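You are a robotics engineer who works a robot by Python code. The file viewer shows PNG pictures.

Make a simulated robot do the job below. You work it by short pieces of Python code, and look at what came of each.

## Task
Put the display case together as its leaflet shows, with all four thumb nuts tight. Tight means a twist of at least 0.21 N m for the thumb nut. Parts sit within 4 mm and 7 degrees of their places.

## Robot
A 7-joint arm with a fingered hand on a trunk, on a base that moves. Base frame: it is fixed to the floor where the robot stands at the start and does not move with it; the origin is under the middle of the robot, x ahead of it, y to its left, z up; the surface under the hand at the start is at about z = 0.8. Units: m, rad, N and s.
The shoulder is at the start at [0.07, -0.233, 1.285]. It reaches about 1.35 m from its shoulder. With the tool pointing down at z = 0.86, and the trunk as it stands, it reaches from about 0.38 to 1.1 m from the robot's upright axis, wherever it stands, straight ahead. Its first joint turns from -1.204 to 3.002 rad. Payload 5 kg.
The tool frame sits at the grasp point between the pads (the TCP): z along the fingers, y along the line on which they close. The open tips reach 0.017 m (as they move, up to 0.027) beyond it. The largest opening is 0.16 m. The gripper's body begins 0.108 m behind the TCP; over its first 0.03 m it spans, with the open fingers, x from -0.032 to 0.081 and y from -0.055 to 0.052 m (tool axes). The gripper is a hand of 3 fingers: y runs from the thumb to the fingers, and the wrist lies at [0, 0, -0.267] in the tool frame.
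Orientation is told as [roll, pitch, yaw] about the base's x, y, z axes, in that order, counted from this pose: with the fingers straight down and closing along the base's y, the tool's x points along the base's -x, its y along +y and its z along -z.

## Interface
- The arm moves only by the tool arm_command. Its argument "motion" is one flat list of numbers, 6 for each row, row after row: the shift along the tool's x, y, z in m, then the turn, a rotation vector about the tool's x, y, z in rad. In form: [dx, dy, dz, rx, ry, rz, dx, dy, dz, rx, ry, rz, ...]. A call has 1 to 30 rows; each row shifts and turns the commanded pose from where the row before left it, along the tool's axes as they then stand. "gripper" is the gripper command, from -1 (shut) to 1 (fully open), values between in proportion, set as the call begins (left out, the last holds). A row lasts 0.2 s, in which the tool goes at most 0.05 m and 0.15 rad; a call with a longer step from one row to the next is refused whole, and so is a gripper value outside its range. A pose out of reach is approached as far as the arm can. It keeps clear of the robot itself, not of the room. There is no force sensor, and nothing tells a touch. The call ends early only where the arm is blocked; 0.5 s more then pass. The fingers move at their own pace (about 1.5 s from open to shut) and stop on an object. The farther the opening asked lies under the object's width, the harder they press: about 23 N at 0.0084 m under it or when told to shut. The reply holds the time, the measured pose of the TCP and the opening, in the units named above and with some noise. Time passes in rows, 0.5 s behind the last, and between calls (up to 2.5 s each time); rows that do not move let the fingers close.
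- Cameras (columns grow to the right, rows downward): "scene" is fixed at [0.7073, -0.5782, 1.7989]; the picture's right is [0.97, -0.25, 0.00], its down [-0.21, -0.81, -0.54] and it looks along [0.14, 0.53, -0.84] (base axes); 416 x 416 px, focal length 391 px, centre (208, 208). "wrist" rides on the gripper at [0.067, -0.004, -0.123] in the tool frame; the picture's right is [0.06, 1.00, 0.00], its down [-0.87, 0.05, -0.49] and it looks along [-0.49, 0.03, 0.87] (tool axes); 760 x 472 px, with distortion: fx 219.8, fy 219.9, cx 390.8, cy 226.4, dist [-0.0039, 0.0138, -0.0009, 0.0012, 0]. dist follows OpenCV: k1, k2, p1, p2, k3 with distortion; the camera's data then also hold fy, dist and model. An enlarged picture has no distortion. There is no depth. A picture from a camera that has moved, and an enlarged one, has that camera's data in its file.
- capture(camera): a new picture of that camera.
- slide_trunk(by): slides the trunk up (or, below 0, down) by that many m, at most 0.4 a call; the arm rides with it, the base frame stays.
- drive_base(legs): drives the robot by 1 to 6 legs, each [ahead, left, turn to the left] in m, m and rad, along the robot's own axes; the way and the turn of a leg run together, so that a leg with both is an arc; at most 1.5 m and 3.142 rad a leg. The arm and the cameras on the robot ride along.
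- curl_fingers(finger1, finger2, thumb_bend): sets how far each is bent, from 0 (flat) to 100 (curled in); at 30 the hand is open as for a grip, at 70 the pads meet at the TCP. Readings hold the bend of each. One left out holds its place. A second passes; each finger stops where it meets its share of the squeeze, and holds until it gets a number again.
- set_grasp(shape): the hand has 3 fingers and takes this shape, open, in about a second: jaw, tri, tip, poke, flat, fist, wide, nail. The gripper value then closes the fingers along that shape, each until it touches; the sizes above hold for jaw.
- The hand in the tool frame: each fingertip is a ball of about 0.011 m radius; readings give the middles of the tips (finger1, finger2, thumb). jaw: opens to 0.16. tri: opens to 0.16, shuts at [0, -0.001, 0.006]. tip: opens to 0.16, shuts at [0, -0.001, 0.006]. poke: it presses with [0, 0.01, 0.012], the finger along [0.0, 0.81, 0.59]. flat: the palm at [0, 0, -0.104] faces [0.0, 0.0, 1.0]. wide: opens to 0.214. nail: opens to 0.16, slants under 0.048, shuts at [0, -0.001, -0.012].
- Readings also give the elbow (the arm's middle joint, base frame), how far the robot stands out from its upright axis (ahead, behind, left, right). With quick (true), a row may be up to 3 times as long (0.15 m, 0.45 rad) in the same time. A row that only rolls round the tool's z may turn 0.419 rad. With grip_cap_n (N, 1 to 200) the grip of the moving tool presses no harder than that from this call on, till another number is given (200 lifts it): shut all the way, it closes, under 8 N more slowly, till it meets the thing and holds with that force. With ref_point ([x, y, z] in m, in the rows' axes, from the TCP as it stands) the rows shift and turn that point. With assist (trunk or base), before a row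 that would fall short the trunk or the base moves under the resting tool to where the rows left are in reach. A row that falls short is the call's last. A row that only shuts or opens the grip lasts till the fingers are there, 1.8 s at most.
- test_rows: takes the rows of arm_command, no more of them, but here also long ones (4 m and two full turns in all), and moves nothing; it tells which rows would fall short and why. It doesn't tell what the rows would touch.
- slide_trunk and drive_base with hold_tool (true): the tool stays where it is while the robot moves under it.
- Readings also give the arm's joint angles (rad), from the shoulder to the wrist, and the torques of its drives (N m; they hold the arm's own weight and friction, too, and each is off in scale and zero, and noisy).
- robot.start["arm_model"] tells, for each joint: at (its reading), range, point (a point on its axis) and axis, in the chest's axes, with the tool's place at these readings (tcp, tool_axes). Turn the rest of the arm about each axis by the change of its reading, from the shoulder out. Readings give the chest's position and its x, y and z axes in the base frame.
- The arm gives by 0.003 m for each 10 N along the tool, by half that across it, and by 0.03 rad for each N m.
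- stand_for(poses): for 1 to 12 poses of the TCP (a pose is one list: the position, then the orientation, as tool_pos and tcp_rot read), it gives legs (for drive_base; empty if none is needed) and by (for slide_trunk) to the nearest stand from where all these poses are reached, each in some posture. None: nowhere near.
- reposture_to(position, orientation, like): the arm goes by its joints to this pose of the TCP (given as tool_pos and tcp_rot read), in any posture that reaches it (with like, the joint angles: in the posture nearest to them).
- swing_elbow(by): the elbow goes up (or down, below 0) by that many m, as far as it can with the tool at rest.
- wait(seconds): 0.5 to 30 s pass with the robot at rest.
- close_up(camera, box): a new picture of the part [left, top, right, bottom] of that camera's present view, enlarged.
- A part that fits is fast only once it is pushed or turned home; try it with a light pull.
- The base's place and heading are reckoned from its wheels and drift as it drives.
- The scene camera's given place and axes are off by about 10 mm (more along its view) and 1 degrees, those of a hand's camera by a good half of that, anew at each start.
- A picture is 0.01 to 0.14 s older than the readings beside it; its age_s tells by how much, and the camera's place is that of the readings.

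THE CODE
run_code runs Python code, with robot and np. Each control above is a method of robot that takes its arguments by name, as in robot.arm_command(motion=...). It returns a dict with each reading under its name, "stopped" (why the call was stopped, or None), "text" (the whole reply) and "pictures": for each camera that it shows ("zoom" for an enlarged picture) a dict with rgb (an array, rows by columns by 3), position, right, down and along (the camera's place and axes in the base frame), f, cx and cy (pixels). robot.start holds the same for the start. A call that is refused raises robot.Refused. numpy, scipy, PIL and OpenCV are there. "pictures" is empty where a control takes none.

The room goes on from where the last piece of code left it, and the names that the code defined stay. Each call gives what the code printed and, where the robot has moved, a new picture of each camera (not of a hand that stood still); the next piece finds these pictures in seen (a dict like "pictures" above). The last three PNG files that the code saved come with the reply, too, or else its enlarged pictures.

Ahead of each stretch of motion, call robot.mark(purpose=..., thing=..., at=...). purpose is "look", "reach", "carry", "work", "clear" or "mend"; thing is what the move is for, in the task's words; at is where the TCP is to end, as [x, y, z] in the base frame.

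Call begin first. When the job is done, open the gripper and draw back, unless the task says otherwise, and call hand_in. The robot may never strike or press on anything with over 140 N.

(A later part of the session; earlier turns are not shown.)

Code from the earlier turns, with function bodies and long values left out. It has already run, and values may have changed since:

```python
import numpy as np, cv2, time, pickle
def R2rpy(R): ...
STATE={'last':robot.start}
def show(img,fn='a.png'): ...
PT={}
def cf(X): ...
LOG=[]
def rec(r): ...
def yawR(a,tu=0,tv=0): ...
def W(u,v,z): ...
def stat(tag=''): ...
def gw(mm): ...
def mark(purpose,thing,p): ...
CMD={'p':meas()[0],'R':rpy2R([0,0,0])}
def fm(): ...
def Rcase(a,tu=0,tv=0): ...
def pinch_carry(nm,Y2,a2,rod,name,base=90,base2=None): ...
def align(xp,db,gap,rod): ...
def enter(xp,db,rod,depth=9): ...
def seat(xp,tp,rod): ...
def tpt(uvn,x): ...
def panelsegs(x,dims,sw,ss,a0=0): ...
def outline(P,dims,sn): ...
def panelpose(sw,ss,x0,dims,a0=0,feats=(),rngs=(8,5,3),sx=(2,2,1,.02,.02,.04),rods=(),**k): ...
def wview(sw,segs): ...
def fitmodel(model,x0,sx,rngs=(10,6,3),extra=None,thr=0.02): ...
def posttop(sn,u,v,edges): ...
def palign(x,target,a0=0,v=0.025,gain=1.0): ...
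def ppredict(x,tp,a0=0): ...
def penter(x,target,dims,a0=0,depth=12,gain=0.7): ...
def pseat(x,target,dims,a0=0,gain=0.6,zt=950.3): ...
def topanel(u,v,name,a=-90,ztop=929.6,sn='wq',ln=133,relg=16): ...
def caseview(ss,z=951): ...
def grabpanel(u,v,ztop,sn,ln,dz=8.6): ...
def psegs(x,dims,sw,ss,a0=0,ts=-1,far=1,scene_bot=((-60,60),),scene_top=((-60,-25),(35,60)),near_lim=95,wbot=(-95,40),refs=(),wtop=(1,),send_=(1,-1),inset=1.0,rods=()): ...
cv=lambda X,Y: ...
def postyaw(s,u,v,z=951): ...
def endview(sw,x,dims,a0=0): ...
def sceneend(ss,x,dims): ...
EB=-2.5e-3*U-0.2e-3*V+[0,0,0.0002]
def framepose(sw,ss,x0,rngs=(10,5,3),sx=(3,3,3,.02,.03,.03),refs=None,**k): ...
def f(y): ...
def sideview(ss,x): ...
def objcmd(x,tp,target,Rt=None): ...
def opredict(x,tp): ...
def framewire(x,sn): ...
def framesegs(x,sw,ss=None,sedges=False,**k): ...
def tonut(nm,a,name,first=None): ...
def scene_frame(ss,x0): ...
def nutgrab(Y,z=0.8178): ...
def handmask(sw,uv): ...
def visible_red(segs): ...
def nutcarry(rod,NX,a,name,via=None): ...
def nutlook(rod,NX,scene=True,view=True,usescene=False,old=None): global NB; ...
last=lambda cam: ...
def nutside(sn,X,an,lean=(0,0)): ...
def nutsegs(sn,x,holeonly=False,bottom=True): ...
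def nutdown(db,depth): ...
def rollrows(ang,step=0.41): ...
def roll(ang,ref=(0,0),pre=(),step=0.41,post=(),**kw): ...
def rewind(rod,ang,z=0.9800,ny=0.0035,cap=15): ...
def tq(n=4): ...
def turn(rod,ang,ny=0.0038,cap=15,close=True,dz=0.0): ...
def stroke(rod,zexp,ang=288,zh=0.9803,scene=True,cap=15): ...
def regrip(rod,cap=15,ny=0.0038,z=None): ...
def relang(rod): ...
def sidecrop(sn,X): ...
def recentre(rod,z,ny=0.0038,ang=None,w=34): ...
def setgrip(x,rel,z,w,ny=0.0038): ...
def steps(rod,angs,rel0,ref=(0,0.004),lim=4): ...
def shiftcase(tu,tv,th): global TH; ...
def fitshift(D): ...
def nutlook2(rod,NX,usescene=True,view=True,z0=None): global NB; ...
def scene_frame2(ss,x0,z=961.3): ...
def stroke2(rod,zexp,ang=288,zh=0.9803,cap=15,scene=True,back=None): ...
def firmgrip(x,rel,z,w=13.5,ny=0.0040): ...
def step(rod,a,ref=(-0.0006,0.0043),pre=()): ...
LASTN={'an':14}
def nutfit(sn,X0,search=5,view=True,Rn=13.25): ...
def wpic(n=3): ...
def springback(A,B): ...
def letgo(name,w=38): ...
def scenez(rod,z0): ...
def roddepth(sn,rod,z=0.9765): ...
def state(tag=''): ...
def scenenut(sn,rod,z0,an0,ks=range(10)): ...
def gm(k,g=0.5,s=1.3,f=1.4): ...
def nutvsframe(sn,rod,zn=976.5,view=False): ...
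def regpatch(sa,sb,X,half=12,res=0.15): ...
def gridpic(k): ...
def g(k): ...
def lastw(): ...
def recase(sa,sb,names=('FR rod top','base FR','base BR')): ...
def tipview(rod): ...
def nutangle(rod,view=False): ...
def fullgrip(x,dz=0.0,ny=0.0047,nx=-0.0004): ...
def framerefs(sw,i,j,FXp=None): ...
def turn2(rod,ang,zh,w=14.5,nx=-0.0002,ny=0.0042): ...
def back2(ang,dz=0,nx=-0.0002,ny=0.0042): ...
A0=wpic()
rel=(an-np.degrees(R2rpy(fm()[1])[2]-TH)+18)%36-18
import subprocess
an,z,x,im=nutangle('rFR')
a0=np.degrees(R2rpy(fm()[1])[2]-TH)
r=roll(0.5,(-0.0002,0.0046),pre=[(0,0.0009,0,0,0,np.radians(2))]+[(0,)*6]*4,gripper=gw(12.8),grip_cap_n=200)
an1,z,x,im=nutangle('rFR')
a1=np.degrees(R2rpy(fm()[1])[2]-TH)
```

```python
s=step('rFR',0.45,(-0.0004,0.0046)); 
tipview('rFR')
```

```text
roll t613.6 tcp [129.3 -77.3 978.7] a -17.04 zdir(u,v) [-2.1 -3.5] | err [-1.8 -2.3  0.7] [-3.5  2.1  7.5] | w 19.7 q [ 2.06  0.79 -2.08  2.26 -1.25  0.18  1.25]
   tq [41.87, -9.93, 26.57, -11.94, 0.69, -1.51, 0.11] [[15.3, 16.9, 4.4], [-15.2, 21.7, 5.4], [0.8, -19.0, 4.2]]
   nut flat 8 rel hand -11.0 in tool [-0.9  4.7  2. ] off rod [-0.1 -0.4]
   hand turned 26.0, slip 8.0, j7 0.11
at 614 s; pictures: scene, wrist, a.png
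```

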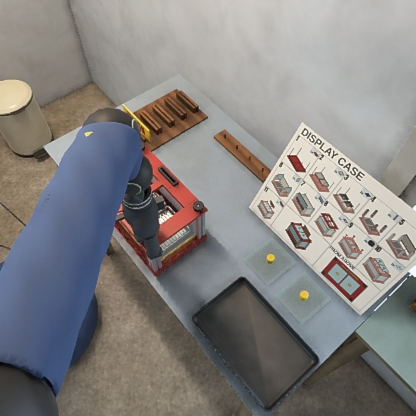

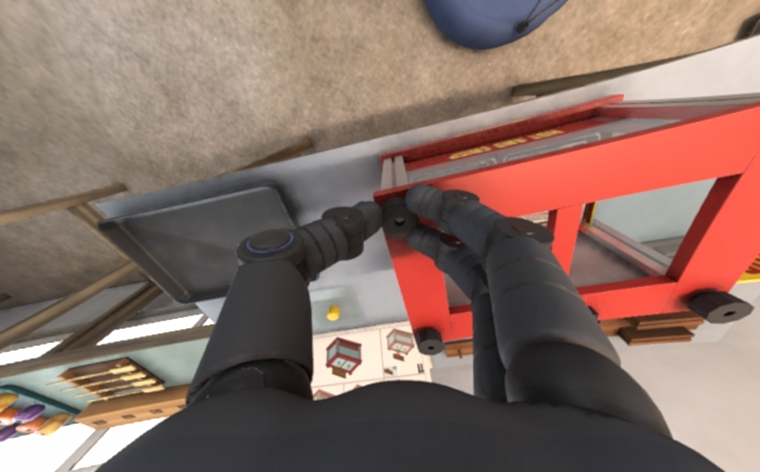

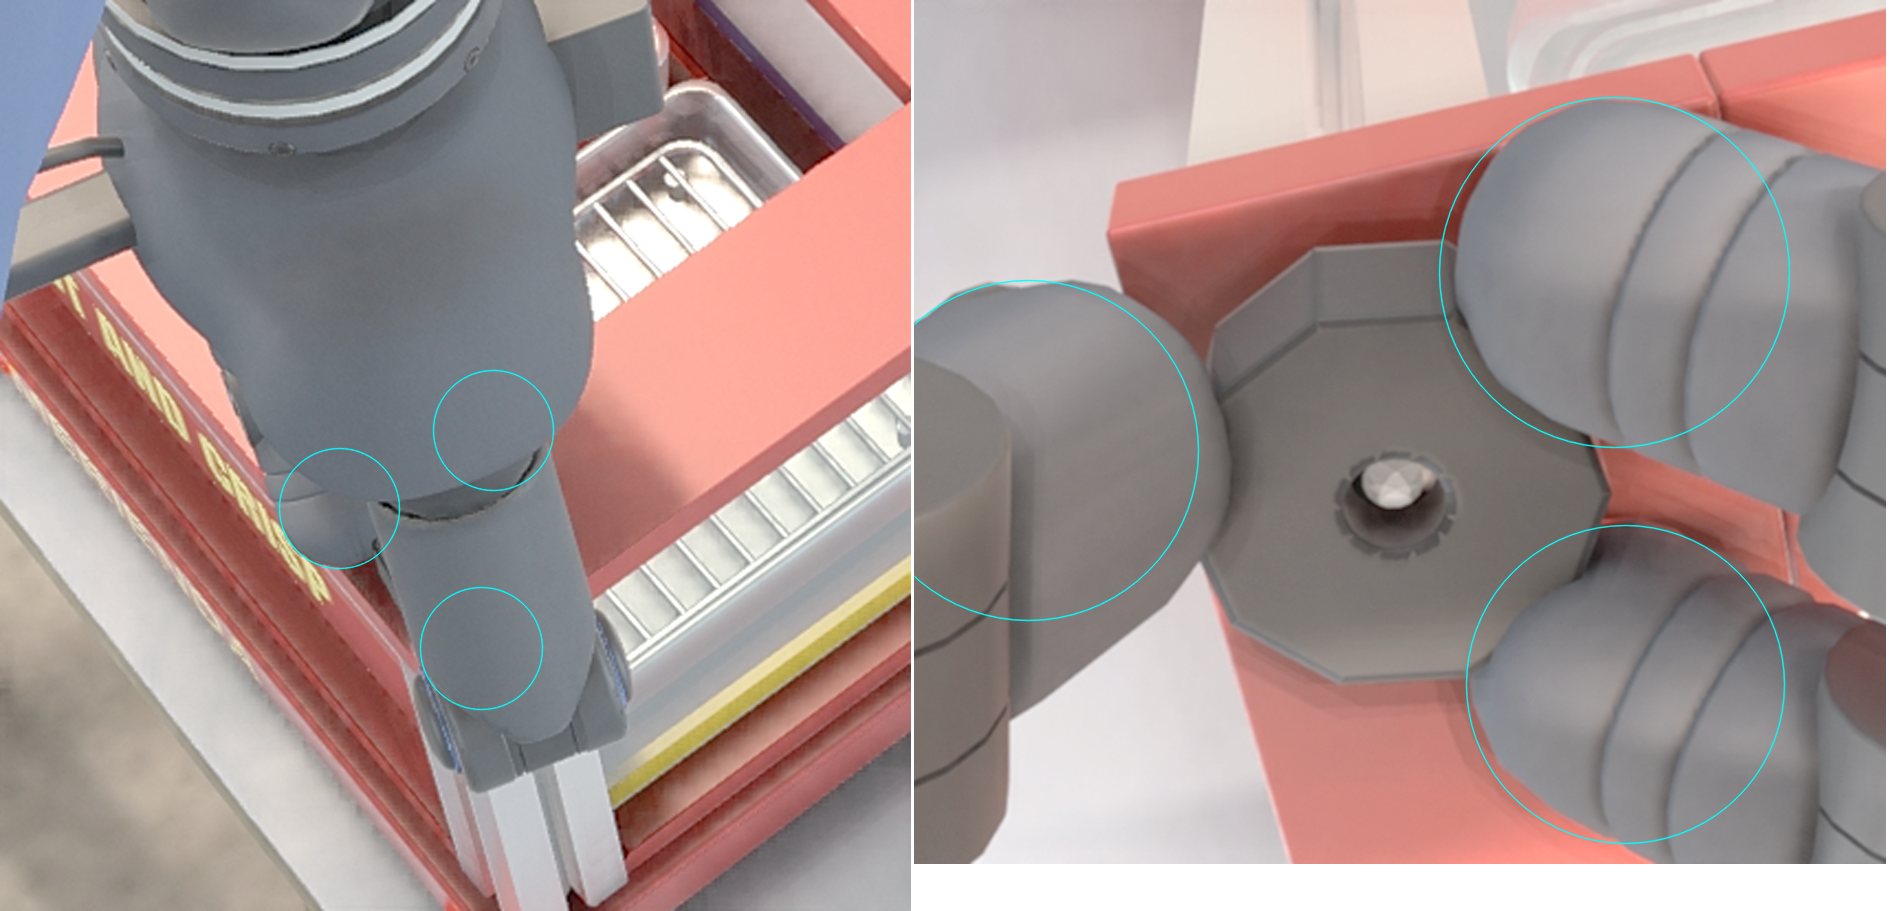

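```python
r=robot.capture(camera='wrist'); print({k:v for k,v in r.items() if k!='pictures'})
m=tq(4)
print([ (round(l['t'],1),l['joint torques'][6]) for l in LOG[-24:]])
```

```text
{'stopped': None, 'text': 'taken', 'taken': ''}
   j7 torque [0.1, -0.03, 0.0, 0.0] mean 0.02
[(579.5, -0.46), (583.1, -0.38), (587.3, -0.26), (592.2, -0.44), (594.9, -0.26), (596.2, -0.36), (597.5, -0.35), (598.8, -0.2), (600.0, -0.33), (601.4, -0.53), (602.5, -0.39), (603.6, -0.31), (604.9, -0.05), (606.0, -0.23), (606.5, -0.03), (607.0, -0.1), (608.5, -0.31), (610.5, -0.3), (612.7, -0.07), (613.6, 0.11), (614.1, 0.1), (614.6, -0.03), (615.1, 0.0), (615.6, 0.0)]
at 616 s; pictures: scene, wrist
```

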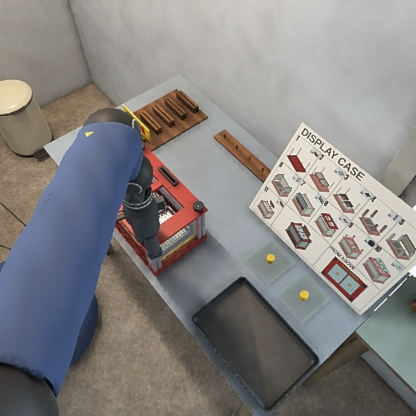

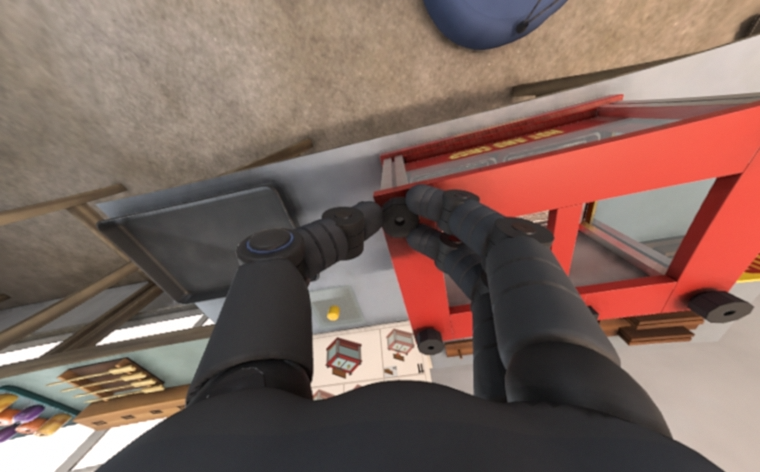

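```python
A,B=letgo('fourth thumb nut')
an,z,x,im=nutangle('rFR'); h=roddepth(lastw(),'rFR'); print(h[:5])
def overnut(rod,a,z=1000,ny=4.6,nx=-0.3):
    R=yawR(a); u,v=cf(PT[rod])[:2]*1e3
    return W(u,v,z)-R@np.array([nx,ny,0])*1e-3-np.r_[EB[:2],0],R
print(EB)
```

```text
open t617.0 tcp [129.4 -75.4 980.1] a -17.55 zdir(u,v) [-1.9 -2.6] | err [-1.8 -0.4  2.1] [-2.6  1.9 -1.5] | w 38.0 q [ 2.06  0.8  -2.07  2.26 -1.25  0.18  1.26]
   j7 0.0 -> -0.25
   hand turned (mrad, u v z) [ 2.6 -0.7 -8.1] shift [-0.6  1.2  0. ] n 249 med res 0.30 => twist 0.27 N m
   nut flat 9 rel hand -9.5 in tool [0.7 4.4 3.4] off rod [ 0.5 -0.2]
(np.float64(4.074999999999992), np.float64(-0.2), np.float64(8.596999085797611), np.float64(13.014648030112419), np.float64(-17.52396105678171))
[-0.0012  0.0022  0.0002]
at 617 s; pictures: scene, wrist, 2252_zoom.png, 2253_zoom.png
```

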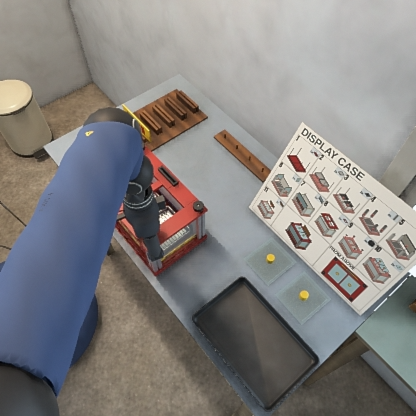

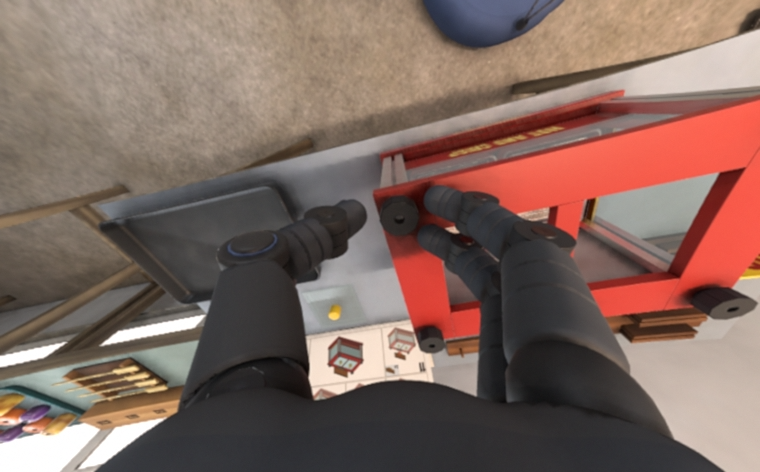

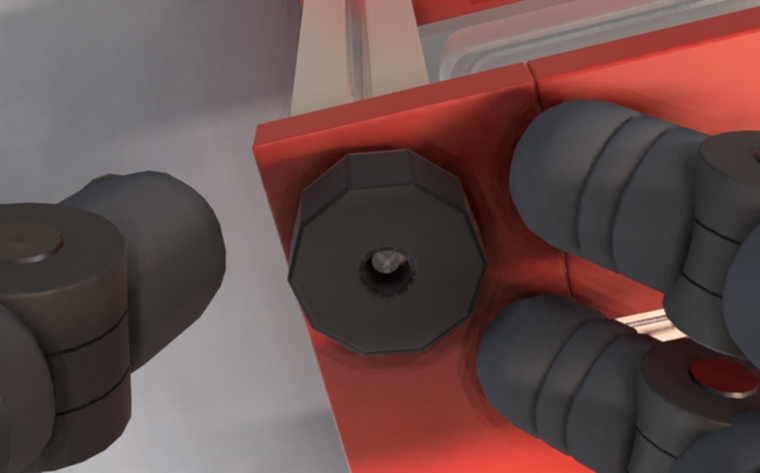

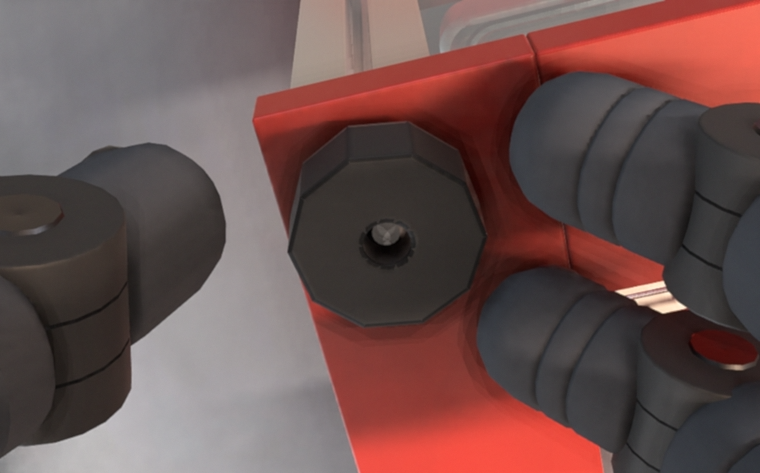

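```python
print([l['joint angles'][6] for l in LOG[-6:]])
LASTN['an']=an
mark('work','fourth thumb nut',CMD['p'])
a0=np.degrees(R2rpy(fm()[1])[2]-TH)
r=roll(0.55,(-0.0002,0.0046),pre=[(0.0006,-0.0002,0,0,0,np.radians(7))]+[(0,)*6]*4,gripper=gw(12.5),grip_cap_n=200)
an1,z,x,im=nutangle('rFR'); a1=np.degrees(R2rpy(fm()[1])[2]-TH); print('hand',a0-a1,'nut',(an-an1)%36); LASTN['an']=an1
tipview('rFR')
```

```text
[1.253, 1.253, 1.253, 1.253, 1.253, 1.262]
roll t619.2 tcp [125.1 -79.8 979.8] a -55.54 zdir(u,v) [-2.5 -1.7] | err [-4.2 -1.9  1.8] [-1.7  2.5  7.7] | w 14.2 q [ 2.05  0.8  -2.05  2.27 -1.27  0.17  1.94]
   tq [39.88, -8.58, 23.88, -12.19, -0.35, -1.44, -0.15] [[14.9, 13.6, 5.1], [-15.0, 20.9, 7.6], [-0.1, -16.8, 3.8]]
   nut flat 8 rel hand -8.4 in tool [-2.1  5.3  3.2] off rod [-0.4  0.5]
hand 38.064412367272766 nut 1.0
at 619 s; pictures: scene, wrist, a.png
```

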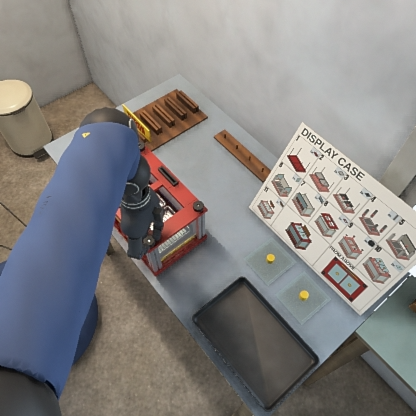

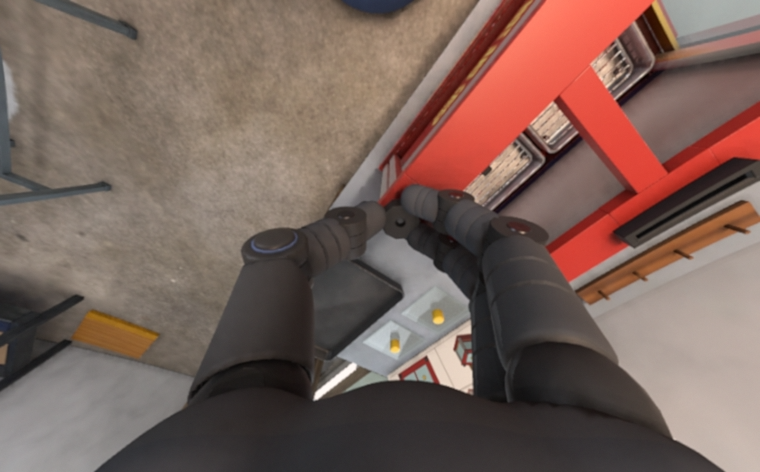

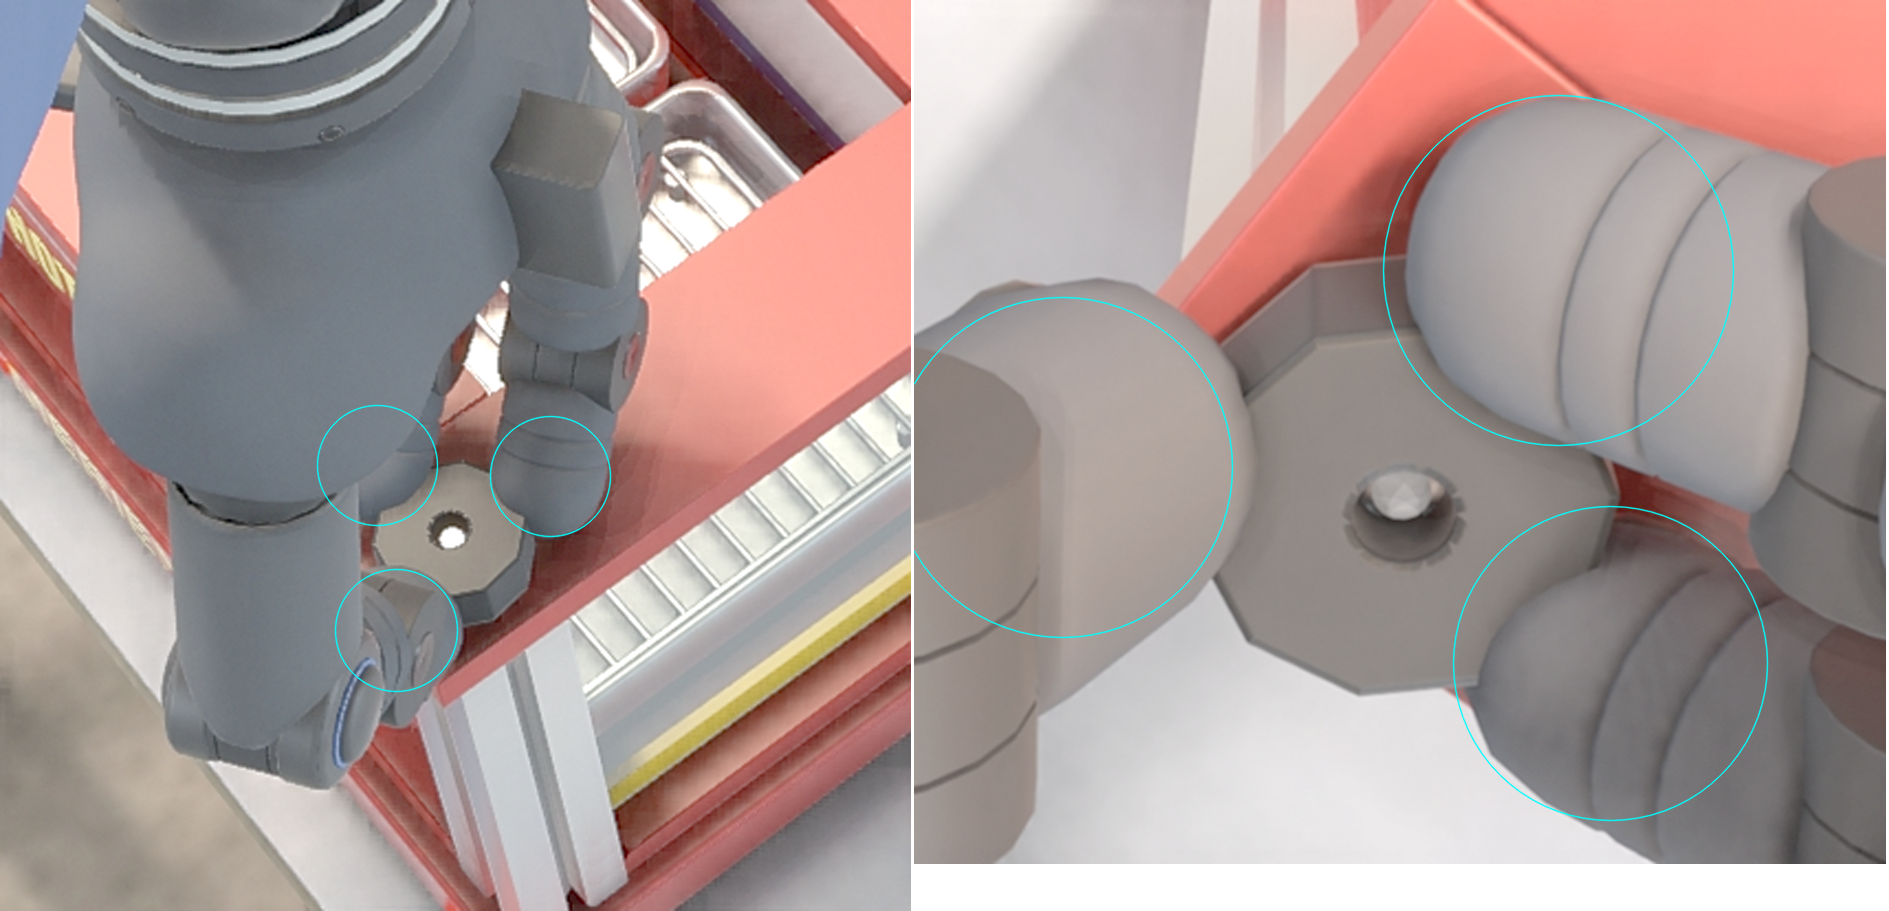

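```python
q0=STATE['last']['joint angles']; print(STATE['last']['bend'])
A,B=letgo('fourth thumb nut'); q1=STATE['last']['joint angles']; print(np.round((np.array(q1)-q0)*1e3))
an,z,x,im=nutangle('rFR'); h=roddepth(lastw(),'rFR'); print(h[:5])
for l in LOG[-60:]: print(round(l['t'],1),l['joint angles'][6],l['joint torques'][6],round(l['gripper_width']*1e3,1),l['bend'],np.round(np.array(l['fingertips'])[:,1]*1e3,1))
```

```text
[69.0, 65.0, 67.0]
open t620.5 tcp [127.  -80.1 979.9] a -55.65 zdir(u,v) [-2.5 -1.7] | err [-2.3 -2.1  1.9] [-1.7  2.5  5.7] | w 38.3 q [ 2.05  0.8  -2.05  2.27 -1.27  0.17  1.94]
   j7 -0.15 -> -0.3
   hand turned (mrad, u v z) [ 1.  -0.6 -2.4] shift [ 0.5 -0.  -0.2] n 394 med res 0.82 => twist 0.08 N m
[ 0.  2.  0.  0. -2.  0.  1.]
   nut flat 9 rel hand -7.3 in tool [-1.3  5.7  3.3] off rod [0.4 0.5]
(np.float64(3.749999999999994), np.float64(-0.3), np.float64(8.871038979486547), np.float64(13.08089355139603), np.float64(-55.692008423679596))
507.1 -1.356 -0.76 16.9 [67.0, 66.0, 66.0] [ 17.2  19.5 -18.8]
507.9 -1.066 -0.42 16.1 [67.0, 65.0, 66.0] [ 18.   20.2 -19.7]
509.4 -0.723 -0.43 13.0 [71.0, 66.0, 67.0] [ 10.   18.7 -15.6]
510.5 -0.307 -0.3 12.9 [71.0, 65.0, 67.0] [ 11.   19.3 -15.6]
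512.2 -0.309 -0.36 33.2 [62.0, 62.0, 62.0] [ 27.2  27.6 -28. ]
512.6 -0.309 -0.26 33.7 [62.0, 62.0, 62.0] [ 27.2  27.6 -28. ]
513.9 -0.309 -0.19 18.7 [69.0, 68.0, 68.0] [ 13.7  14.2 -16.8]
514.6 -0.305 -0.24 18.7 [68.0, 67.0, 69.0] [ 15.6  16.3 -16. ]
515.9 -0.305 -0.34 18.3 [68.0, 67.0, 68.0] [ 15.6  16.  -14.5]
517.0 0.047 -0.27 16.8 [69.0, 67.0, 69.0] [ 12.   16.3 -15.7]
518.1 0.445 -0.4 18.9 [68.0, 67.0, 69.0] [ 14.1  15.9 -15.7]
519.3 0.843 -0.52 17.8 [68.0, 67.0, 69.0] [ 14.7  15.9 -14.7]
520.4 1.246 -0.37 19.9 [66.0, 69.0, 69.0] [ 17.   12.2 -15.4]
521.7 1.702 -0.33 16.2 [69.0, 66.0, 69.0] [ 12.4  17.8 -14.7]
522.8 2.142 -0.24 20.4 [67.0, 69.0, 69.0] [ 17.1  12.9 -14.7]
524.0 2.581 -0.37 15.0 [70.0, 65.0, 69.0] [ 11.2  19.5 -15.2]
527.3 -0.281 -0.4 39.2 [61.0, 60.0, 61.0] [ 30.2  29.6 -30.9]
528.0 -0.276 -0.34 30.2 [62.0, 62.0, 63.0] [ 26.8  25.5 -26.8]
529.3 -0.278 -0.09 19.7 [67.0, 68.0, 70.0] [ 15.5  14.6 -16.1]
531.5 2.506 -0.3 8.4 [73.0, 64.0, 69.0] [  2.8  20.7 -15.4]
533.0 2.503 -0.39 39.0 [60.0, 60.0, 60.0] [ 31.1  30.6 -30.9]
539.0 -1.583 -0.26 38.6 [60.0, 60.0, 60.0] [ 29.7  30.6 -30.9]
540.3 -1.581 -0.24 38.6 [60.0, 61.0, 60.0] [ 29.7  28.7 -30.9]
541.6 -1.58 -0.13 20.9 [66.0, 66.0, 65.0] [ 18.2  20.1 -21.1]
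546.1 -2.217 -0.57 20.5 [66.0, 65.0, 65.0] [ 18.2  20.1 -21.1]
546.9 -2.211 -0.42 20.5 [66.0, 65.0, 65.0] [ 18.2  20.1 -21.1]
548.5 -2.215 -0.35 20.5 [66.0, 65.0, 65.0] [ 18.2  20.1 -21.1]
551.9 2.574 -0.18 18.1 [66.0, 65.0, 65.0] [ 18.2  20.1 -20.2]
556.9 -2.402 -0.34 35.9 [61.0, 61.0, 61.0] [ 27.4  29.4 -30.1]
561.2 2.574 -0.37 19.1 [66.0, 66.0, 65.0] [ 19.8  20.6 -19. ]
566.0 -2.436 -0.39 37.2 [61.0, 61.0, 61.0] [ 29.7  29.2 -30. ]
570.5 2.571 -0.34 19.5 [66.0, 66.0, 65.0] [ 17.8  19.6 -20.2]
575.3 -2.44 -0.38 36.3 [61.0, 61.0, 61.0] [ 29.6  27.2 -29.6]
579.5 2.574 -0.46 19.6 [67.0, 65.0, 66.0] [ 18.8  21.5 -19.7]
583.1 -0.038 -0.38 35.2 [61.0, 61.0, 61.0] [ 28.4  28.1 -29.7]
587.3 2.576 -0.26 19.0 [66.0, 66.0, 66.0] [ 19.8  20.2 -19.6]
592.2 -2.47 -0.44 36.6 [61.0, 61.0, 61.0] [ 27.8  29.3 -30.3]
594.9 -1.911 -0.26 19.1 [66.0, 66.0, 66.0] [ 19.6  19.8 -18.8]
596.2 -1.414 -0.36 19.7 [66.0, 66.0, 66.0] [ 18.6  19.8 -18.8]
597.5 -0.913 -0.35 19.2 [66.0, 65.0, 66.0] [ 18.6  19.8 -18.8]
598.8 -0.426 -0.2 19.9 [66.0, 65.0, 66.0] [ 18.6  19.8 -18.8]
600.0 0.063 -0.33 19.3 [66.0, 65.0, 66.0] [ 18.6  19.8 -18.6]
601.4 0.562 -0.53 19.1 [66.0, 65.0, 66.0] [ 18.6  19.8 -18.6]
602.5 1.065 -0.39 19.2 [66.0, 65.0, 66.0] [ 18.6  19.8 -18.6]
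603.6 1.564 -0.31 19.2 [66.0, 66.0, 66.0] [ 18.6  20.3 -19.6]
604.9 2.08 -0.05 19.1 [66.0, 66.0, 66.0] [ 18.6  20.3 -19.6]
606.0 2.608 -0.23 19.2 [67.0, 65.0, 66.0] [ 16.1  20.  -19.6]
606.5 2.608 -0.03 19.2 [67.0, 65.0, 66.0] [ 16.1  20.  -19.6]
607.0 2.608 -0.1 19.2 [67.0, 65.0, 66.0] [ 16.1  20.  -19.6]
608.5 2.611 -0.31 36.7 [61.0, 61.0, 61.0] [ 29.6  28.9 -30.1]
610.5 0.269 -0.3 36.7 [61.0, 61.0, 61.0] [ 29.6  28.9 -30.1]
612.7 0.799 -0.07 19.6 [67.0, 65.0, 66.0] [ 16.9  21.7 -17.6]
613.6 1.253 0.11 19.7 [67.0, 65.0, 66.0] [ 16.9  21.7 -19. ]
614.1 1.253 0.1 19.7 [67.0, 65.0, 66.0] [ 16.9  21.7 -19. ]
614.6 1.253 -0.03 19.7 [67.0, 65.0, 66.0] [ 16.9  21.7 -19. ]
615.1 1.253 0.0 19.7 [67.0, 65.0, 66.0] [ 16.9  21.7 -19. ]
615.6 1.253 0.0 19.5 [67.0, 65.0, 66.0] [ 16.9  21.7 -17.7]
617.0 1.262 -0.25 38.0 [61.0, 61.0, 61.0] [ 30.1  28.7 -30.8]
619.2 1.936 -0.15 14.2 [69.0, 65.0, 67.0] [ 13.6  20.9 -16.8]
620.5 1.937 -0.3 38.3 [61.0, 61.0, 60.0] [ 29.   29.9 -31.2]
at 621 s; pictures: scene, wrist, 2274_zoom.png, 2275_zoom.png
```

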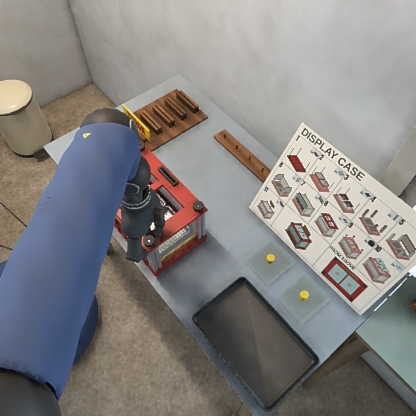

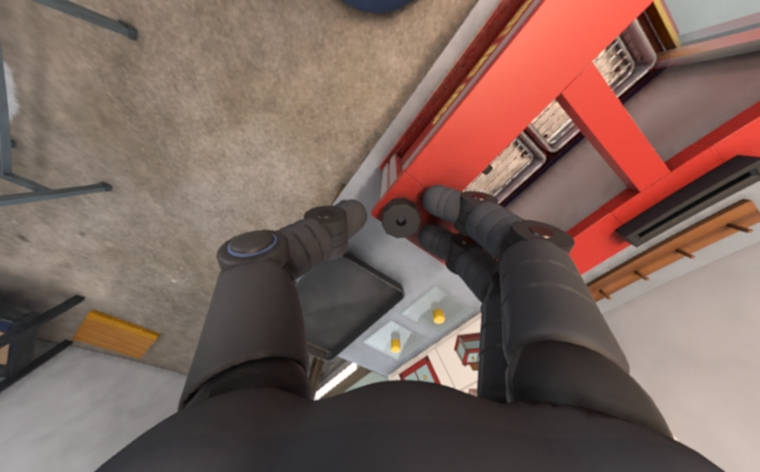

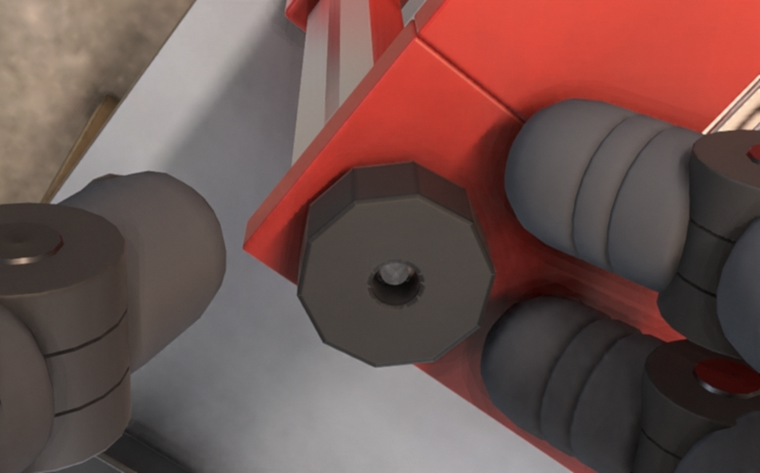

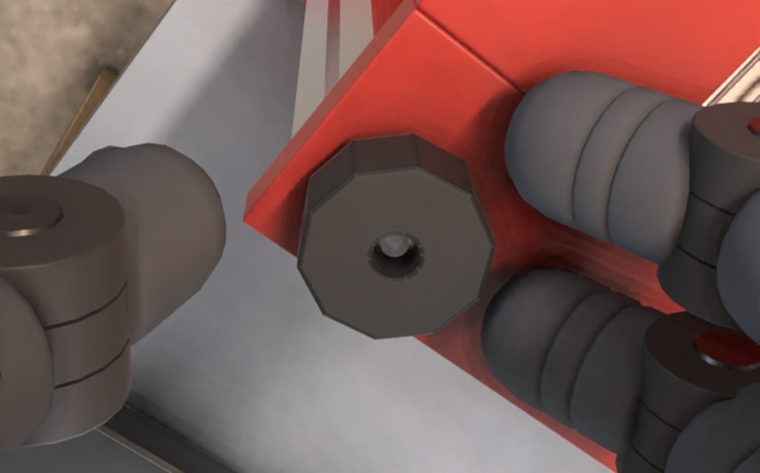

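```python
prev=None
for l in LOG:
    if 300<l['t']<540:
        P=cf(np.array(l['tool_pos']))*1e3; ft=np.array(l['fingertips'])*1e3
        geo=(ft[0,1]+ft[1,1])/2-ft[2,1]-23
        d='' if prev is None or abs(l['joint angles'][6]-prev)>0.03 else 'dj7 %+d'%round((l['joint angles'][6]-prev)*1e3)
        print('%.1f'%l['t'],np.round(P).astype(int),'%.1f'%P[2],'j7',l['joint angles'][6],'tq',l['joint torques'][6],'w %.1f geo %.1f'%(l['gripper_width']*1e3,geo),np.round(ft[:,1],1),d)
    prev=l['joint angles'][6]
```

```text
-0.31 w 19.3 geo 16.2 [ 19.1  20.2 -19.6] 
337.9 [-131  -75  994] 994.1 j7 -1.99 tq -0.32 w 19.3 geo 16.2 [ 19.1  20.2 -19.6] dj7 +3
340.2 [-131  -74  987] 986.6 j7 -1.988 tq -0.17 w 18.8 geo 15.3 [ 17.2  20.2 -19.6] dj7 +2
343.5 [-126  -78  983] 983.3 j7 2.595 tq -0.39 w 21.1 geo 16.5 [ 17.  20. -21.] 
348.4 [-129  -77  982] 981.8 j7 -2.412 tq -0.26 w 40.5 geo 38.6 [ 31.1  30.5 -30.8] 
352.6 [-125  -77  979] 978.7 j7 2.602 tq -0.55 w 17.5 geo 15.2 [ 18.7  17.9 -19.9] 
357.4 [-129  -76  981] 981.3 j7 -2.41 tq -0.28 w 40.4 geo 39.4 [ 30.7  30.9 -31.6] 
361.7 [-124  -78  979] 978.6 j7 2.599 tq -0.36 w 17.4 geo 15.5 [ 20.4  20.4 -18.1] 
366.4 [-129  -76  982] 981.5 j7 -2.417 tq -0.04 w 41.7 geo 39.5 [ 29.6  30.5 -32.4] 
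370.5 [-125  -78  979] 979.1 j7 2.594 tq -0.46 w 19.3 geo 15.0 [ 16.7  19.9 -19.7] 
375.4 [-128  -77  980] 980.3 j7 -2.412 tq -0.44 w 41.4 geo 39.9 [ 31.5  31.2 -31.5] 
378.2 [-125  -71  980] 979.9 j7 0.136 tq -0.24 w 19.6 geo 15.2 [ 18.2  21.4 -18.4] 
379.8 [-122  -73  979] 978.8 j7 0.878 tq -0.6 w 19.6 geo 14.6 [ 18.2  20.3 -18.4] 
381.0 [-122  -74  979] 978.9 j7 1.478 tq -0.46 w 19.6 geo 14.6 [ 18.2  20.3 -18.4] 
382.1 [-124  -77  979] 978.9 j7 2.086 tq -0.31 w 19.5 geo 13.9 [ 16.7  20.3 -18.4] 
383.3 [-126  -77  979] 979.3 j7 2.639 tq -0.33 w 19.6 geo 13.9 [ 16.7  20.3 -18.4] 
387.2 [-128  -70  979] 979.3 j7 -0.618 tq -0.34 w 40.4 geo 40.1 [ 31.4  31.4 -31.7] 
389.2 [-126  -71  979] 979.1 j7 0.023 tq -0.42 w 19.2 geo 15.0 [ 20.   19.5 -18.2] 
390.3 [-124  -71  980] 980.3 j7 0.618 tq -0.18 w 19.0 geo 17.2 [ 20.   19.5 -20.4] 
391.5 [-122  -74  979] 978.9 j7 1.216 tq -0.13 w 19.5 geo 16.7 [ 19.1  19.5 -20.4] 
392.6 [-123  -75  978] 978.4 j7 1.716 tq -0.08 w 19.4 geo 14.4 [ 17.7  19.9 -18.6] 
393.6 [-124  -77  979] 978.9 j7 2.082 tq -0.04 w 19.6 geo 14.4 [ 17.7  19.9 -18.6] 
395.0 [-126  -78  978] 978.2 j7 2.604 tq 0.14 w 18.9 geo 13.9 [ 16.7  19.9 -18.6] 
396.5 [-126  -79  978] 977.5 j7 2.615 tq -0.37 w 40.0 geo 38.0 [ 29.9  30.6 -30.7] dj7 +11
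401.9 [ 47 275 850] 850.2 j7 -0.707 tq -0.32 w 37.9 geo 37.8 [ 29.9  30.3 -30.7] 
403.0 [ 46 275 819] 818.7 j7 -0.709 tq -0.51 w 37.7 geo 37.8 [ 29.9  30.3 -30.7] dj7 -2
404.4 [ 45 275 818] 818.3 j7 -0.71 tq -0.43 w 19.8 geo 15.5 [ 20.5  16.8 -19.9] dj7 -1
408.3 [120  74 999] 999.3 j7 -2.327 tq -0.36 w 17.6 geo 14.8 [ 19.3  16.8 -19.7] 
409.3 [122  74 994] 993.9 j7 -2.328 tq -0.45 w 17.1 geo 14.8 [ 19.3  16.8 -19.7] dj7 -1
410.8 [121  77 987] 986.9 j7 -2.33 tq -0.18 w 17.1 geo 14.8 [ 19.3  16.8 -19.7] dj7 -2
414.4 [123  71 982] 982.3 j7 2.543 tq -0.36 w 16.6 geo 13.8 [ 17.4  16.8 -19.7] 
419.8 [122  74 981] 981.3 j7 -2.424 tq -0.18 w 39.6 geo 40.3 [ 31.1  31.1 -32.2] 
424.6 [124  70 978] 978.2 j7 2.541 tq -0.49 w 14.9 geo 11.6 [ 17.7  17.3 -17.1] 
430.2 [122  74 982] 981.5 j7 -2.414 tq -0.48 w 40.7 geo 39.8 [ 30.3  30.2 -32.5] 
434.3 [124  71 980] 980.2 j7 2.512 tq -0.22 w 18.2 geo 15.6 [ 19.3  19.7 -19.1] 
439.1 [121  74 982] 981.7 j7 -2.419 tq -0.26 w 40.2 geo 39.8 [ 30.1  31.4 -32. ] 
443.4 [124  71 980] 980.4 j7 2.51 tq -0.43 w 17.5 geo 15.0 [ 18.2  19.9 -18.9] 
448.4 [119  75 982] 982.5 j7 -2.409 tq -0.41 w 40.9 geo 40.5 [ 31.1  30.5 -32.7] 
452.5 [125  69 980] 979.9 j7 2.513 tq -0.4 w 13.8 geo 6.8 [ 16.5  13.9 -14.6] 
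456.5 [125  79 979] 979.4 j7 -1.035 tq -0.33 w 40.2 geo 39.8 [ 31.5  30.  -32.1] 
458.6 [129  78 979] 979.3 j7 -0.065 tq -0.33 w 13.3 geo 9.0 [ 16.   17.4 -15.3] 
460.0 [129  76 980] 979.8 j7 0.433 tq -0.32 w 13.2 geo 14.5 [ 18.9  17.4 -19.4] 
462.5 [123  77 979] 978.6 j7 -0.775 tq -0.39 w 40.6 geo 40.0 [ 31.4  31.5 -31.6] 
464.2 [124  80 978] 977.9 j7 -0.716 tq -0.26 w 16.1 geo 8.1 [ 17.9  14.  -15.2] 
465.7 [127  77 978] 978.2 j7 0.021 tq -0.43 w 14.6 geo 14.3 [ 19.4  18.1 -18.6] 
467.1 [130  75 979] 978.7 j7 0.501 tq -0.45 w 15.0 geo 11.8 [ 16.   18.1 -17.7] 
467.7 [129  75 979] 978.7 j7 0.508 tq -0.57 w 15.6 geo 10.5 [ 14.5  17.  -17.7] dj7 +7
468.2 [129  75 979] 978.8 j7 0.51 tq -0.41 w 14.7 geo 11.3 [ 15.3  18.  -17.7] dj7 +2
468.7 [129  75 979] 978.7 j7 0.508 tq -0.48 w 14.1 geo 12.5 [ 15.3  17.  -19.3] dj7 -2
470.2 [129  72 979] 978.8 j7 1.265 tq -0.51 w 12.9 geo 10.5 [ 15.3  18.  -16.8] 
471.5 [127  70 980] 980.1 j7 1.845 tq -0.6 w 13.6 geo 15.6 [ 19.3  17.7 -20.1] 
472.0 [126  70 980] 980.1 j7 1.861 tq -0.3 w 13.7 geo 13.5 [ 18.1  17.7 -18.6] dj7 +16
472.5 [126  70 980] 980.1 j7 1.862 tq -0.54 w 13.7 geo 13.5 [ 18.1  17.7 -18.6] dj7 +1
473.0 [126  70 980] 980.1 j7 1.862 tq -0.28 w 13.7 geo 13.5 [ 18.1  17.7 -18.6] dj7 +0
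477.0 [120  74 980] 980.2 j7 -2.059 tq -0.5 w 40.2 geo 40.8 [ 30.8  31.2 -32.8] 
478.5 [121  73 981] 980.7 j7 -2.061 tq -0.37 w 26.2 geo 27.4 [ 23.4  25.  -26.2] dj7 -2
479.4 [121  74 981] 980.7 j7 -2.063 tq -0.42 w 27.2 geo 15.9 [ 18.9  18.3 -20.3] dj7 -2
480.8 [121  73 981] 980.9 j7 -2.063 tq -0.34 w 23.4 geo 12.9 [ 16.3  17.1 -19.2] dj7 +0
482.8 [123  78 979] 979.3 j7 -1.307 tq -0.22 w 24.5 geo 14.0 [ 17.6  17.9 -19.2] 
483.7 [123  77 980] 979.8 j7 -1.103 tq -0.29 w 24.1 geo 14.0 [ 17.6  17.9 -19.2] 
484.7 [123  78 980] 980.2 j7 -0.899 tq -0.34 w 24.3 geo 13.0 [ 17.6  16.  -19.2] 
487.3 [124  64 979] 979.3 j7 -2.278 tq -0.51 w 40.2 geo 40.9 [ 31.4  31.6 -32.4] 
489.2 [124  64 979] 979.0 j7 -2.276 tq 0.03 w 17.0 geo 11.5 [ 18.6  13.6 -18.4] dj7 +2
490.6 [124  62 981] 980.6 j7 -2.276 tq -0.14 w 11.1 geo 1.9 [ 19.9   2.2 -13.9] dj7 +0
491.9 [119  63 980] 979.7 j7 -2.026 tq -0.26 w 9.6 geo -0.9 [ 20.6  -0.1 -11.9] 
494.5 [121  76 980] 979.7 j7 -1.801 tq -0.32 w 40.8 geo 39.0 [ 31.3  30.4 -31.2] 
496.0 [118  75 981] 980.6 j7 -1.803 tq -0.19 w 8.1 geo 10.1 [ 21.3  15.  -15. ] dj7 -2
496.9 [118  76 980] 980.3 j7 -1.56 tq -0.45 w 6.5 geo -3.4 [ 19.7  -2.1 -10.8] 
497.7 [119  76 980] 979.7 j7 -1.325 tq -0.09 w 6.5 geo -1.9 [ 19.7  -1.  -11.8] 
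499.3 [123  77 979] 978.7 j7 -1.314 tq -0.28 w 31.2 geo 30.3 [ 26.1  27.3 -26.6] dj7 +11
500.6 [121  78 980] 980.4 j7 -1.318 tq -0.26 w 23.8 geo 11.3 [ 17.7  14.5 -18.2] dj7 -4
501.6 [125  78 979] 979.2 j7 -0.972 tq -0.21 w 22.5 geo 11.2 [ 15.1  15.8 -18.8] 
504.3 [128  80 980] 979.6 j7 -1.653 tq -0.32 w 38.2 geo 37.2 [ 30.1  29.9 -30.2] 
506.2 [126  79 980] 980.2 j7 -1.649 tq -0.61 w 18.1 geo 14.3 [ 14.6  19.5 -20.3] dj7 +4
507.1 [129  80 979] 978.8 j7 -1.356 tq -0.76 w 16.9 geo 14.2 [ 17.2  19.5 -18.8] 
507.9 [131  78 979] 978.8 j7 -1.066 tq -0.42 w 16.1 geo 15.8 [ 18.   20.2 -19.7] 
509.4 [133  75 980] 980.0 j7 -0.723 tq -0.43 w 13.0 geo 7.0 [ 10.   18.7 -15.6] 
510.5 [133  73 979] 979.3 j7 -0.307 tq -0.3 w 12.9 geo 7.8 [ 11.   19.3 -15.6] 
512.2 [128  78 978] 978.4 j7 -0.309 tq -0.36 w 33.2 geo 32.4 [ 27.2  27.6 -28. ] dj7 -2
512.6 [128  78 978] 978.2 j7 -0.309 tq -0.26 w 33.7 geo 32.4 [ 27.2  27.6 -28. ] dj7 +0
513.9 [128  75 979] 979.2 j7 -0.309 tq -0.19 w 18.7 geo 7.8 [ 13.7  14.2 -16.8] dj7 +0
514.6 [128  78 980] 979.9 j7 -0.305 tq -0.24 w 18.7 geo 8.9 [ 15.6  16.3 -16. ] dj7 +4
515.9 [128  78 980] 980.3 j7 -0.305 tq -0.34 w 18.3 geo 7.3 [ 15.6  16.  -14.5] dj7 +0
517.0 [130  75 981] 980.7 j7 0.047 tq -0.27 w 16.8 geo 6.8 [ 12.   16.3 -15.7] 
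518.1 [129  75 981] 981.0 j7 0.445 tq -0.4 w 18.9 geo 7.7 [ 14.1  15.9 -15.7] 
519.3 [131  73 980] 980.2 j7 0.843 tq -0.52 w 17.8 geo 7.0 [ 14.7  15.9 -14.7] 
520.4 [130  74 982] 981.5 j7 1.246 tq -0.37 w 19.9 geo 7.0 [ 17.   12.2 -15.4] 
521.7 [126  69 981] 981.4 j7 1.702 tq -0.33 w 16.2 geo 6.8 [ 12.4  17.8 -14.7] 
522.8 [127  70 982] 982.1 j7 2.142 tq -0.24 w 20.4 geo 6.7 [ 17.1  12.9 -14.7] 
524.0 [122  69 981] 980.9 j7 2.581 tq -0.37 w 15.0 geo 7.5 [ 11.2  19.5 -15.2] 
527.3 [128  78 980] 979.6 j7 -0.281 tq -0.4 w 39.2 geo 37.8 [ 30.2  29.6 -30.9] 
528.0 [127  78 978] 978.5 j7 -0.276 tq -0.34 w 30.2 geo 30.0 [ 26.8  25.5 -26.8] dj7 +5
529.3 [126  79 981] 980.6 j7 -0.278 tq -0.09 w 19.7 geo 8.2 [ 15.5  14.6 -16.1] dj7 -2
531.5 [121  68 982] 982.5 j7 2.506 tq -0.3 w 8.4 geo 4.1 [  2.8  20.7 -15.4] 
533.0 [124  68 980] 980.0 j7 2.503 tq -0.39 w 39.0 geo 38.8 [ 31.1  30.6 -30.9] dj7 -3
539.0 [526 187 852] 852.2 j7 -1.583 tq -0.26 w 38.6 geo 38.0 [ 29.7  30.6 -30.9]
at 621 s; pictures: none, as the robot has not moved
```

```python
prev=None
for l in LOG:
    if 240<l['t']<338:
        P=cf(np.array(l['tool_pos']))*1e3; ft=np.array(l['fingertips'])*1e3
        geo=(ft[0,1]+ft[1,1])/2-ft[2,1]-23
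        d='' if prev is None or abs(l['joint angles'][6]-prev)>0.03 else 'dj7 %+d'%round((l['joint angles'][6]-prev)*1e3)
        print('%.1f'%l['t'],np.round(P).astype(int),'%.1f'%P[2],'j7',l['joint angles'][6],'tq',l['joint torques'][6],'w %.1f geo %.1f'%(l['gripper_width']*1e3,geo),np.round(ft[:,1],1),np.round(ft[:,2],1),d)
    prev=l['joint angles'][6]
```

```text
240.4 [ -2   2 974] 974.5 j7 1.194 tq -0.34 w 7.9 geo -4.3 [ 9.3  8.9 -9.6] [3.9 5.1 1.1] dj7 -10
242.0 [  -3    3 1003] 1003.4 j7 1.192 tq -0.15 w 40.1 geo 38.4 [ 29.8  30.  -31.5] [6.1 6.1 5. ] dj7 -2
246.3 [-163  228  852] 851.5 j7 -0.717 tq -0.37 w 37.8 geo 37.9 [ 29.8  30.6 -30.7] [6.1 6.  4.4] 
247.3 [-164  226  817] 817.4 j7 -0.754 tq -0.48 w 37.7 geo 37.8 [ 29.8  30.3 -30.7] [6.1 6.2 4.4] 
248.7 [-164  226  817] 816.9 j7 -0.752 tq -0.22 w 20.2 geo 15.7 [ 20.7  17.1 -19.8] [6.2 5.3 3.7] dj7 +2
252.2 [-127   74  999] 998.6 j7 -2.068 tq -0.31 w 17.3 geo 16.5 [ 21.   17.1 -20.4] [6.4 5.3 5.1] 
253.1 [-130   78  993] 993.3 j7 -2.07 tq -0.4 w 17.2 geo 16.5 [ 21.   17.3 -20.4] [6.4 6.6 5.1] dj7 -2
254.8 [-129   76  987] 987.2 j7 -2.068 tq -0.34 w 17.3 geo 16.4 [ 21.3  16.6 -20.4] [6.9 5.1 5.1] dj7 +2
258.2 [-123   74  985] 985.0 j7 2.562 tq -0.38 w 17.3 geo 15.0 [ 19.3  15.8 -20.4] [5.9 5.  5.1] 
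263.1 [-128   76  980] 980.0 j7 -2.522 tq -0.59 w 39.5 geo 40.2 [ 30.9  30.5 -32.5] [7.2 5.6 4.7] 
264.7 [-128   76  980] 980.1 j7 -2.381 tq -0.33 w 17.8 geo 16.2 [ 19.   19.5 -20. ] [7.  5.5 5. ] 
266.6 [-125   81  981] 980.6 j7 -0.447 tq -0.26 w 16.9 geo 16.2 [ 19.   19.5 -19.9] [7.  5.5 4.2] 
268.3 [-122   78  979] 978.8 j7 1.124 tq -0.43 w 17.7 geo 15.4 [ 19.4  19.5 -18.9] [6.2 5.5 3.9] 
269.8 [-125   75  979] 979.4 j7 2.62 tq -0.38 w 17.7 geo 16.8 [ 19.4  19.5 -20.3] [6.2 5.5 4. ] 
274.9 [-128   75  980] 980.5 j7 -2.295 tq -0.16 w 41.4 geo 39.0 [ 29.7  30.2 -32.1] [5.6 6.5 5.3] 
280.4 [-124   73  979] 979.4 j7 2.627 tq -0.38 w 18.5 geo 14.6 [ 20.1  18.  -18.6] [5.9 6.  4.8] 
285.4 [-130   75  980] 980.3 j7 -2.29 tq -0.29 w 41.2 geo 39.5 [ 31.1  31.2 -31.3] [5.6 5.6 4.7] 
289.4 [-123   76  981] 981.3 j7 2.625 tq -0.36 w 15.0 geo 14.2 [ 17.7  18.8 -19. ] [5.6 7.1 5.1] 
295.0 [-127   75  980] 980.3 j7 -2.29 tq -0.38 w 41.2 geo 39.6 [ 31.6  29.8 -31.9] [5.7 6.7 5. ] 
296.7 [-129   76  980] 980.5 j7 -2.119 tq -0.47 w 18.8 geo 18.0 [ 21.   21.3 -19.9] [6.6 5.5 4.5] 
298.2 [-127   81  979] 979.3 j7 -0.572 tq -0.48 w 18.3 geo 14.0 [ 18.7  19.  -18.2] [5.2 6.5 4.9] 
299.6 [-120   79  979] 979.2 j7 0.984 tq -0.36 w 16.5 geo 11.5 [ 17.3  18.4 -16.7] [5.3 4.6 3.9] 
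301.1 [-124   72  980] 980.0 j7 2.588 tq -0.28 w 15.0 geo 10.0 [ 17.3  16.9 -15.9] [5.3 6.2 3.6] 
306.1 [-129   76  980] 980.3 j7 -2.33 tq -0.32 w 41.7 geo 41.0 [ 31.3  31.8 -32.5] [6.7 6.1 3.9] 
307.6 [-128   78  978] 977.8 j7 -2.302 tq -0.22 w 20.1 geo 17.4 [ 18.1  21.3 -20.7] [6.1 5.1 3.7] dj7 +28
309.2 [-127   81  978] 978.2 j7 -1.487 tq -0.45 w 18.9 geo 14.2 [ 13.3  22.8 -19.2] [5.3 4.6 4.4] 
310.9 [-129   79  980] 979.8 j7 -1.484 tq -0.34 w 38.6 geo 36.6 [ 29.6  33.7 -27.9] [6.2 6.  4.4] dj7 +3
311.8 [-126   78  980] 979.9 j7 -1.557 tq -0.6 w 36.1 geo 34.8 [ 27.9  31.9 -27.9] [6.2 6.9 4.4] 
313.4 [-129   79  978] 978.2 j7 -1.559 tq -0.22 w 20.6 geo 13.5 [ 14.3  22.1 -18.3] [3.8 5.2 3.9] dj7 -2
313.9 [-129   79  978] 978.2 j7 -1.559 tq -0.41 w 20.7 geo 14.4 [ 16.1  22.1 -18.3] [4.3 5.2 3.9] dj7 +0
314.4 [-129   79  978] 978.3 j7 -1.559 tq -0.4 w 20.5 geo 14.4 [ 16.1  22.1 -18.3] [4.3 5.2 3.9] dj7 +0
314.9 [-129   79  978] 978.3 j7 -1.559 tq -0.31 w 20.5 geo 14.4 [ 16.1  22.1 -18.3] [4.3 5.2 3.9] dj7 +0
316.4 [-129   79  978] 977.6 j7 -1.559 tq -0.34 w 29.5 geo 22.7 [ 19.8  25.  -23.3] [4.3 5.3 4.2] dj7 +0
317.3 [-128   77  978] 978.4 j7 -1.541 tq -0.23 w 29.9 geo 24.2 [ 19.8  27.9 -23.3] [4.3 5.7 4.2] dj7 +18
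318.8 [-129   77  978] 978.4 j7 -1.539 tq -0.36 w 20.8 geo 14.0 [ 18.   19.7 -18.2] [4.2 4.9 4. ] dj7 +2
320.2 [-126   80  978] 978.5 j7 -0.824 tq -0.18 w 20.0 geo 13.4 [ 16.7  19.7 -18.2] [4.9 4.9 4. ] 
321.7 [-124   80  978] 978.5 j7 -0.093 tq -0.27 w 19.5 geo 14.4 [ 17.2  21.2 -18.2] [4.7 5.3 4. ] 
323.0 [-124   81  979] 979.0 j7 0.478 tq 0.1 w 20.5 geo 16.6 [ 20.8  19.8 -19.3] [5.7 5.1 3.7] 
323.5 [-124   81  979] 979.0 j7 0.478 tq 0.15 w 20.5 geo 16.2 [ 20.8  19.8 -18.9] [5.7 5.1 4.6] dj7 +0
324.0 [-124   81  979] 979.0 j7 0.478 tq 0.03 w 20.5 geo 16.2 [ 20.8  19.8 -18.9] [5.7 5.1 4.6] dj7 +0
324.5 [-124   81  979] 979.0 j7 0.478 tq 0.0 w 20.5 geo 16.2 [ 20.8  19.8 -18.9] [5.7 5.1 4.6] dj7 +0
326.2 [-119   78  979] 978.9 j7 0.485 tq -0.28 w 40.2 geo 39.5 [ 32.9  30.  -31.1] [5.7 6.1 5.4] dj7 +7
330.5 [-32 291 850] 849.5 j7 -1.555 tq -0.26 w 38.3 geo 38.1 [ 30.   30.  -31.1] [7.1 6.1 5.4] 
331.5 [-32 295 818] 818.4 j7 -1.564 tq -0.38 w 38.2 geo 38.1 [ 30.   30.  -31.1] [7.1 6.1 5.4] dj7 -9
332.8 [-32 294 818] 817.9 j7 -1.564 tq -0.37 w 20.2 geo 16.9 [ 17.9  20.2 -20.9] [6.7 6.6 4.6] dj7 +0
336.9 [-129  -75  999] 999.1 j7 -1.993 tq -0.31 w 19.3 geo 16.2 [ 19.1  20.2 -19.6] [6.  6.6 3.8] 
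337.9 [-131  -75  994] 994.1 j7 -1.99 tq -0.32 w 19.3 geo 16.2 [ 19.1  20.2 -19.6] [6.  6.6 3.8] dj7 +3
at 621 s; pictures: none, as the robot has not moved
```

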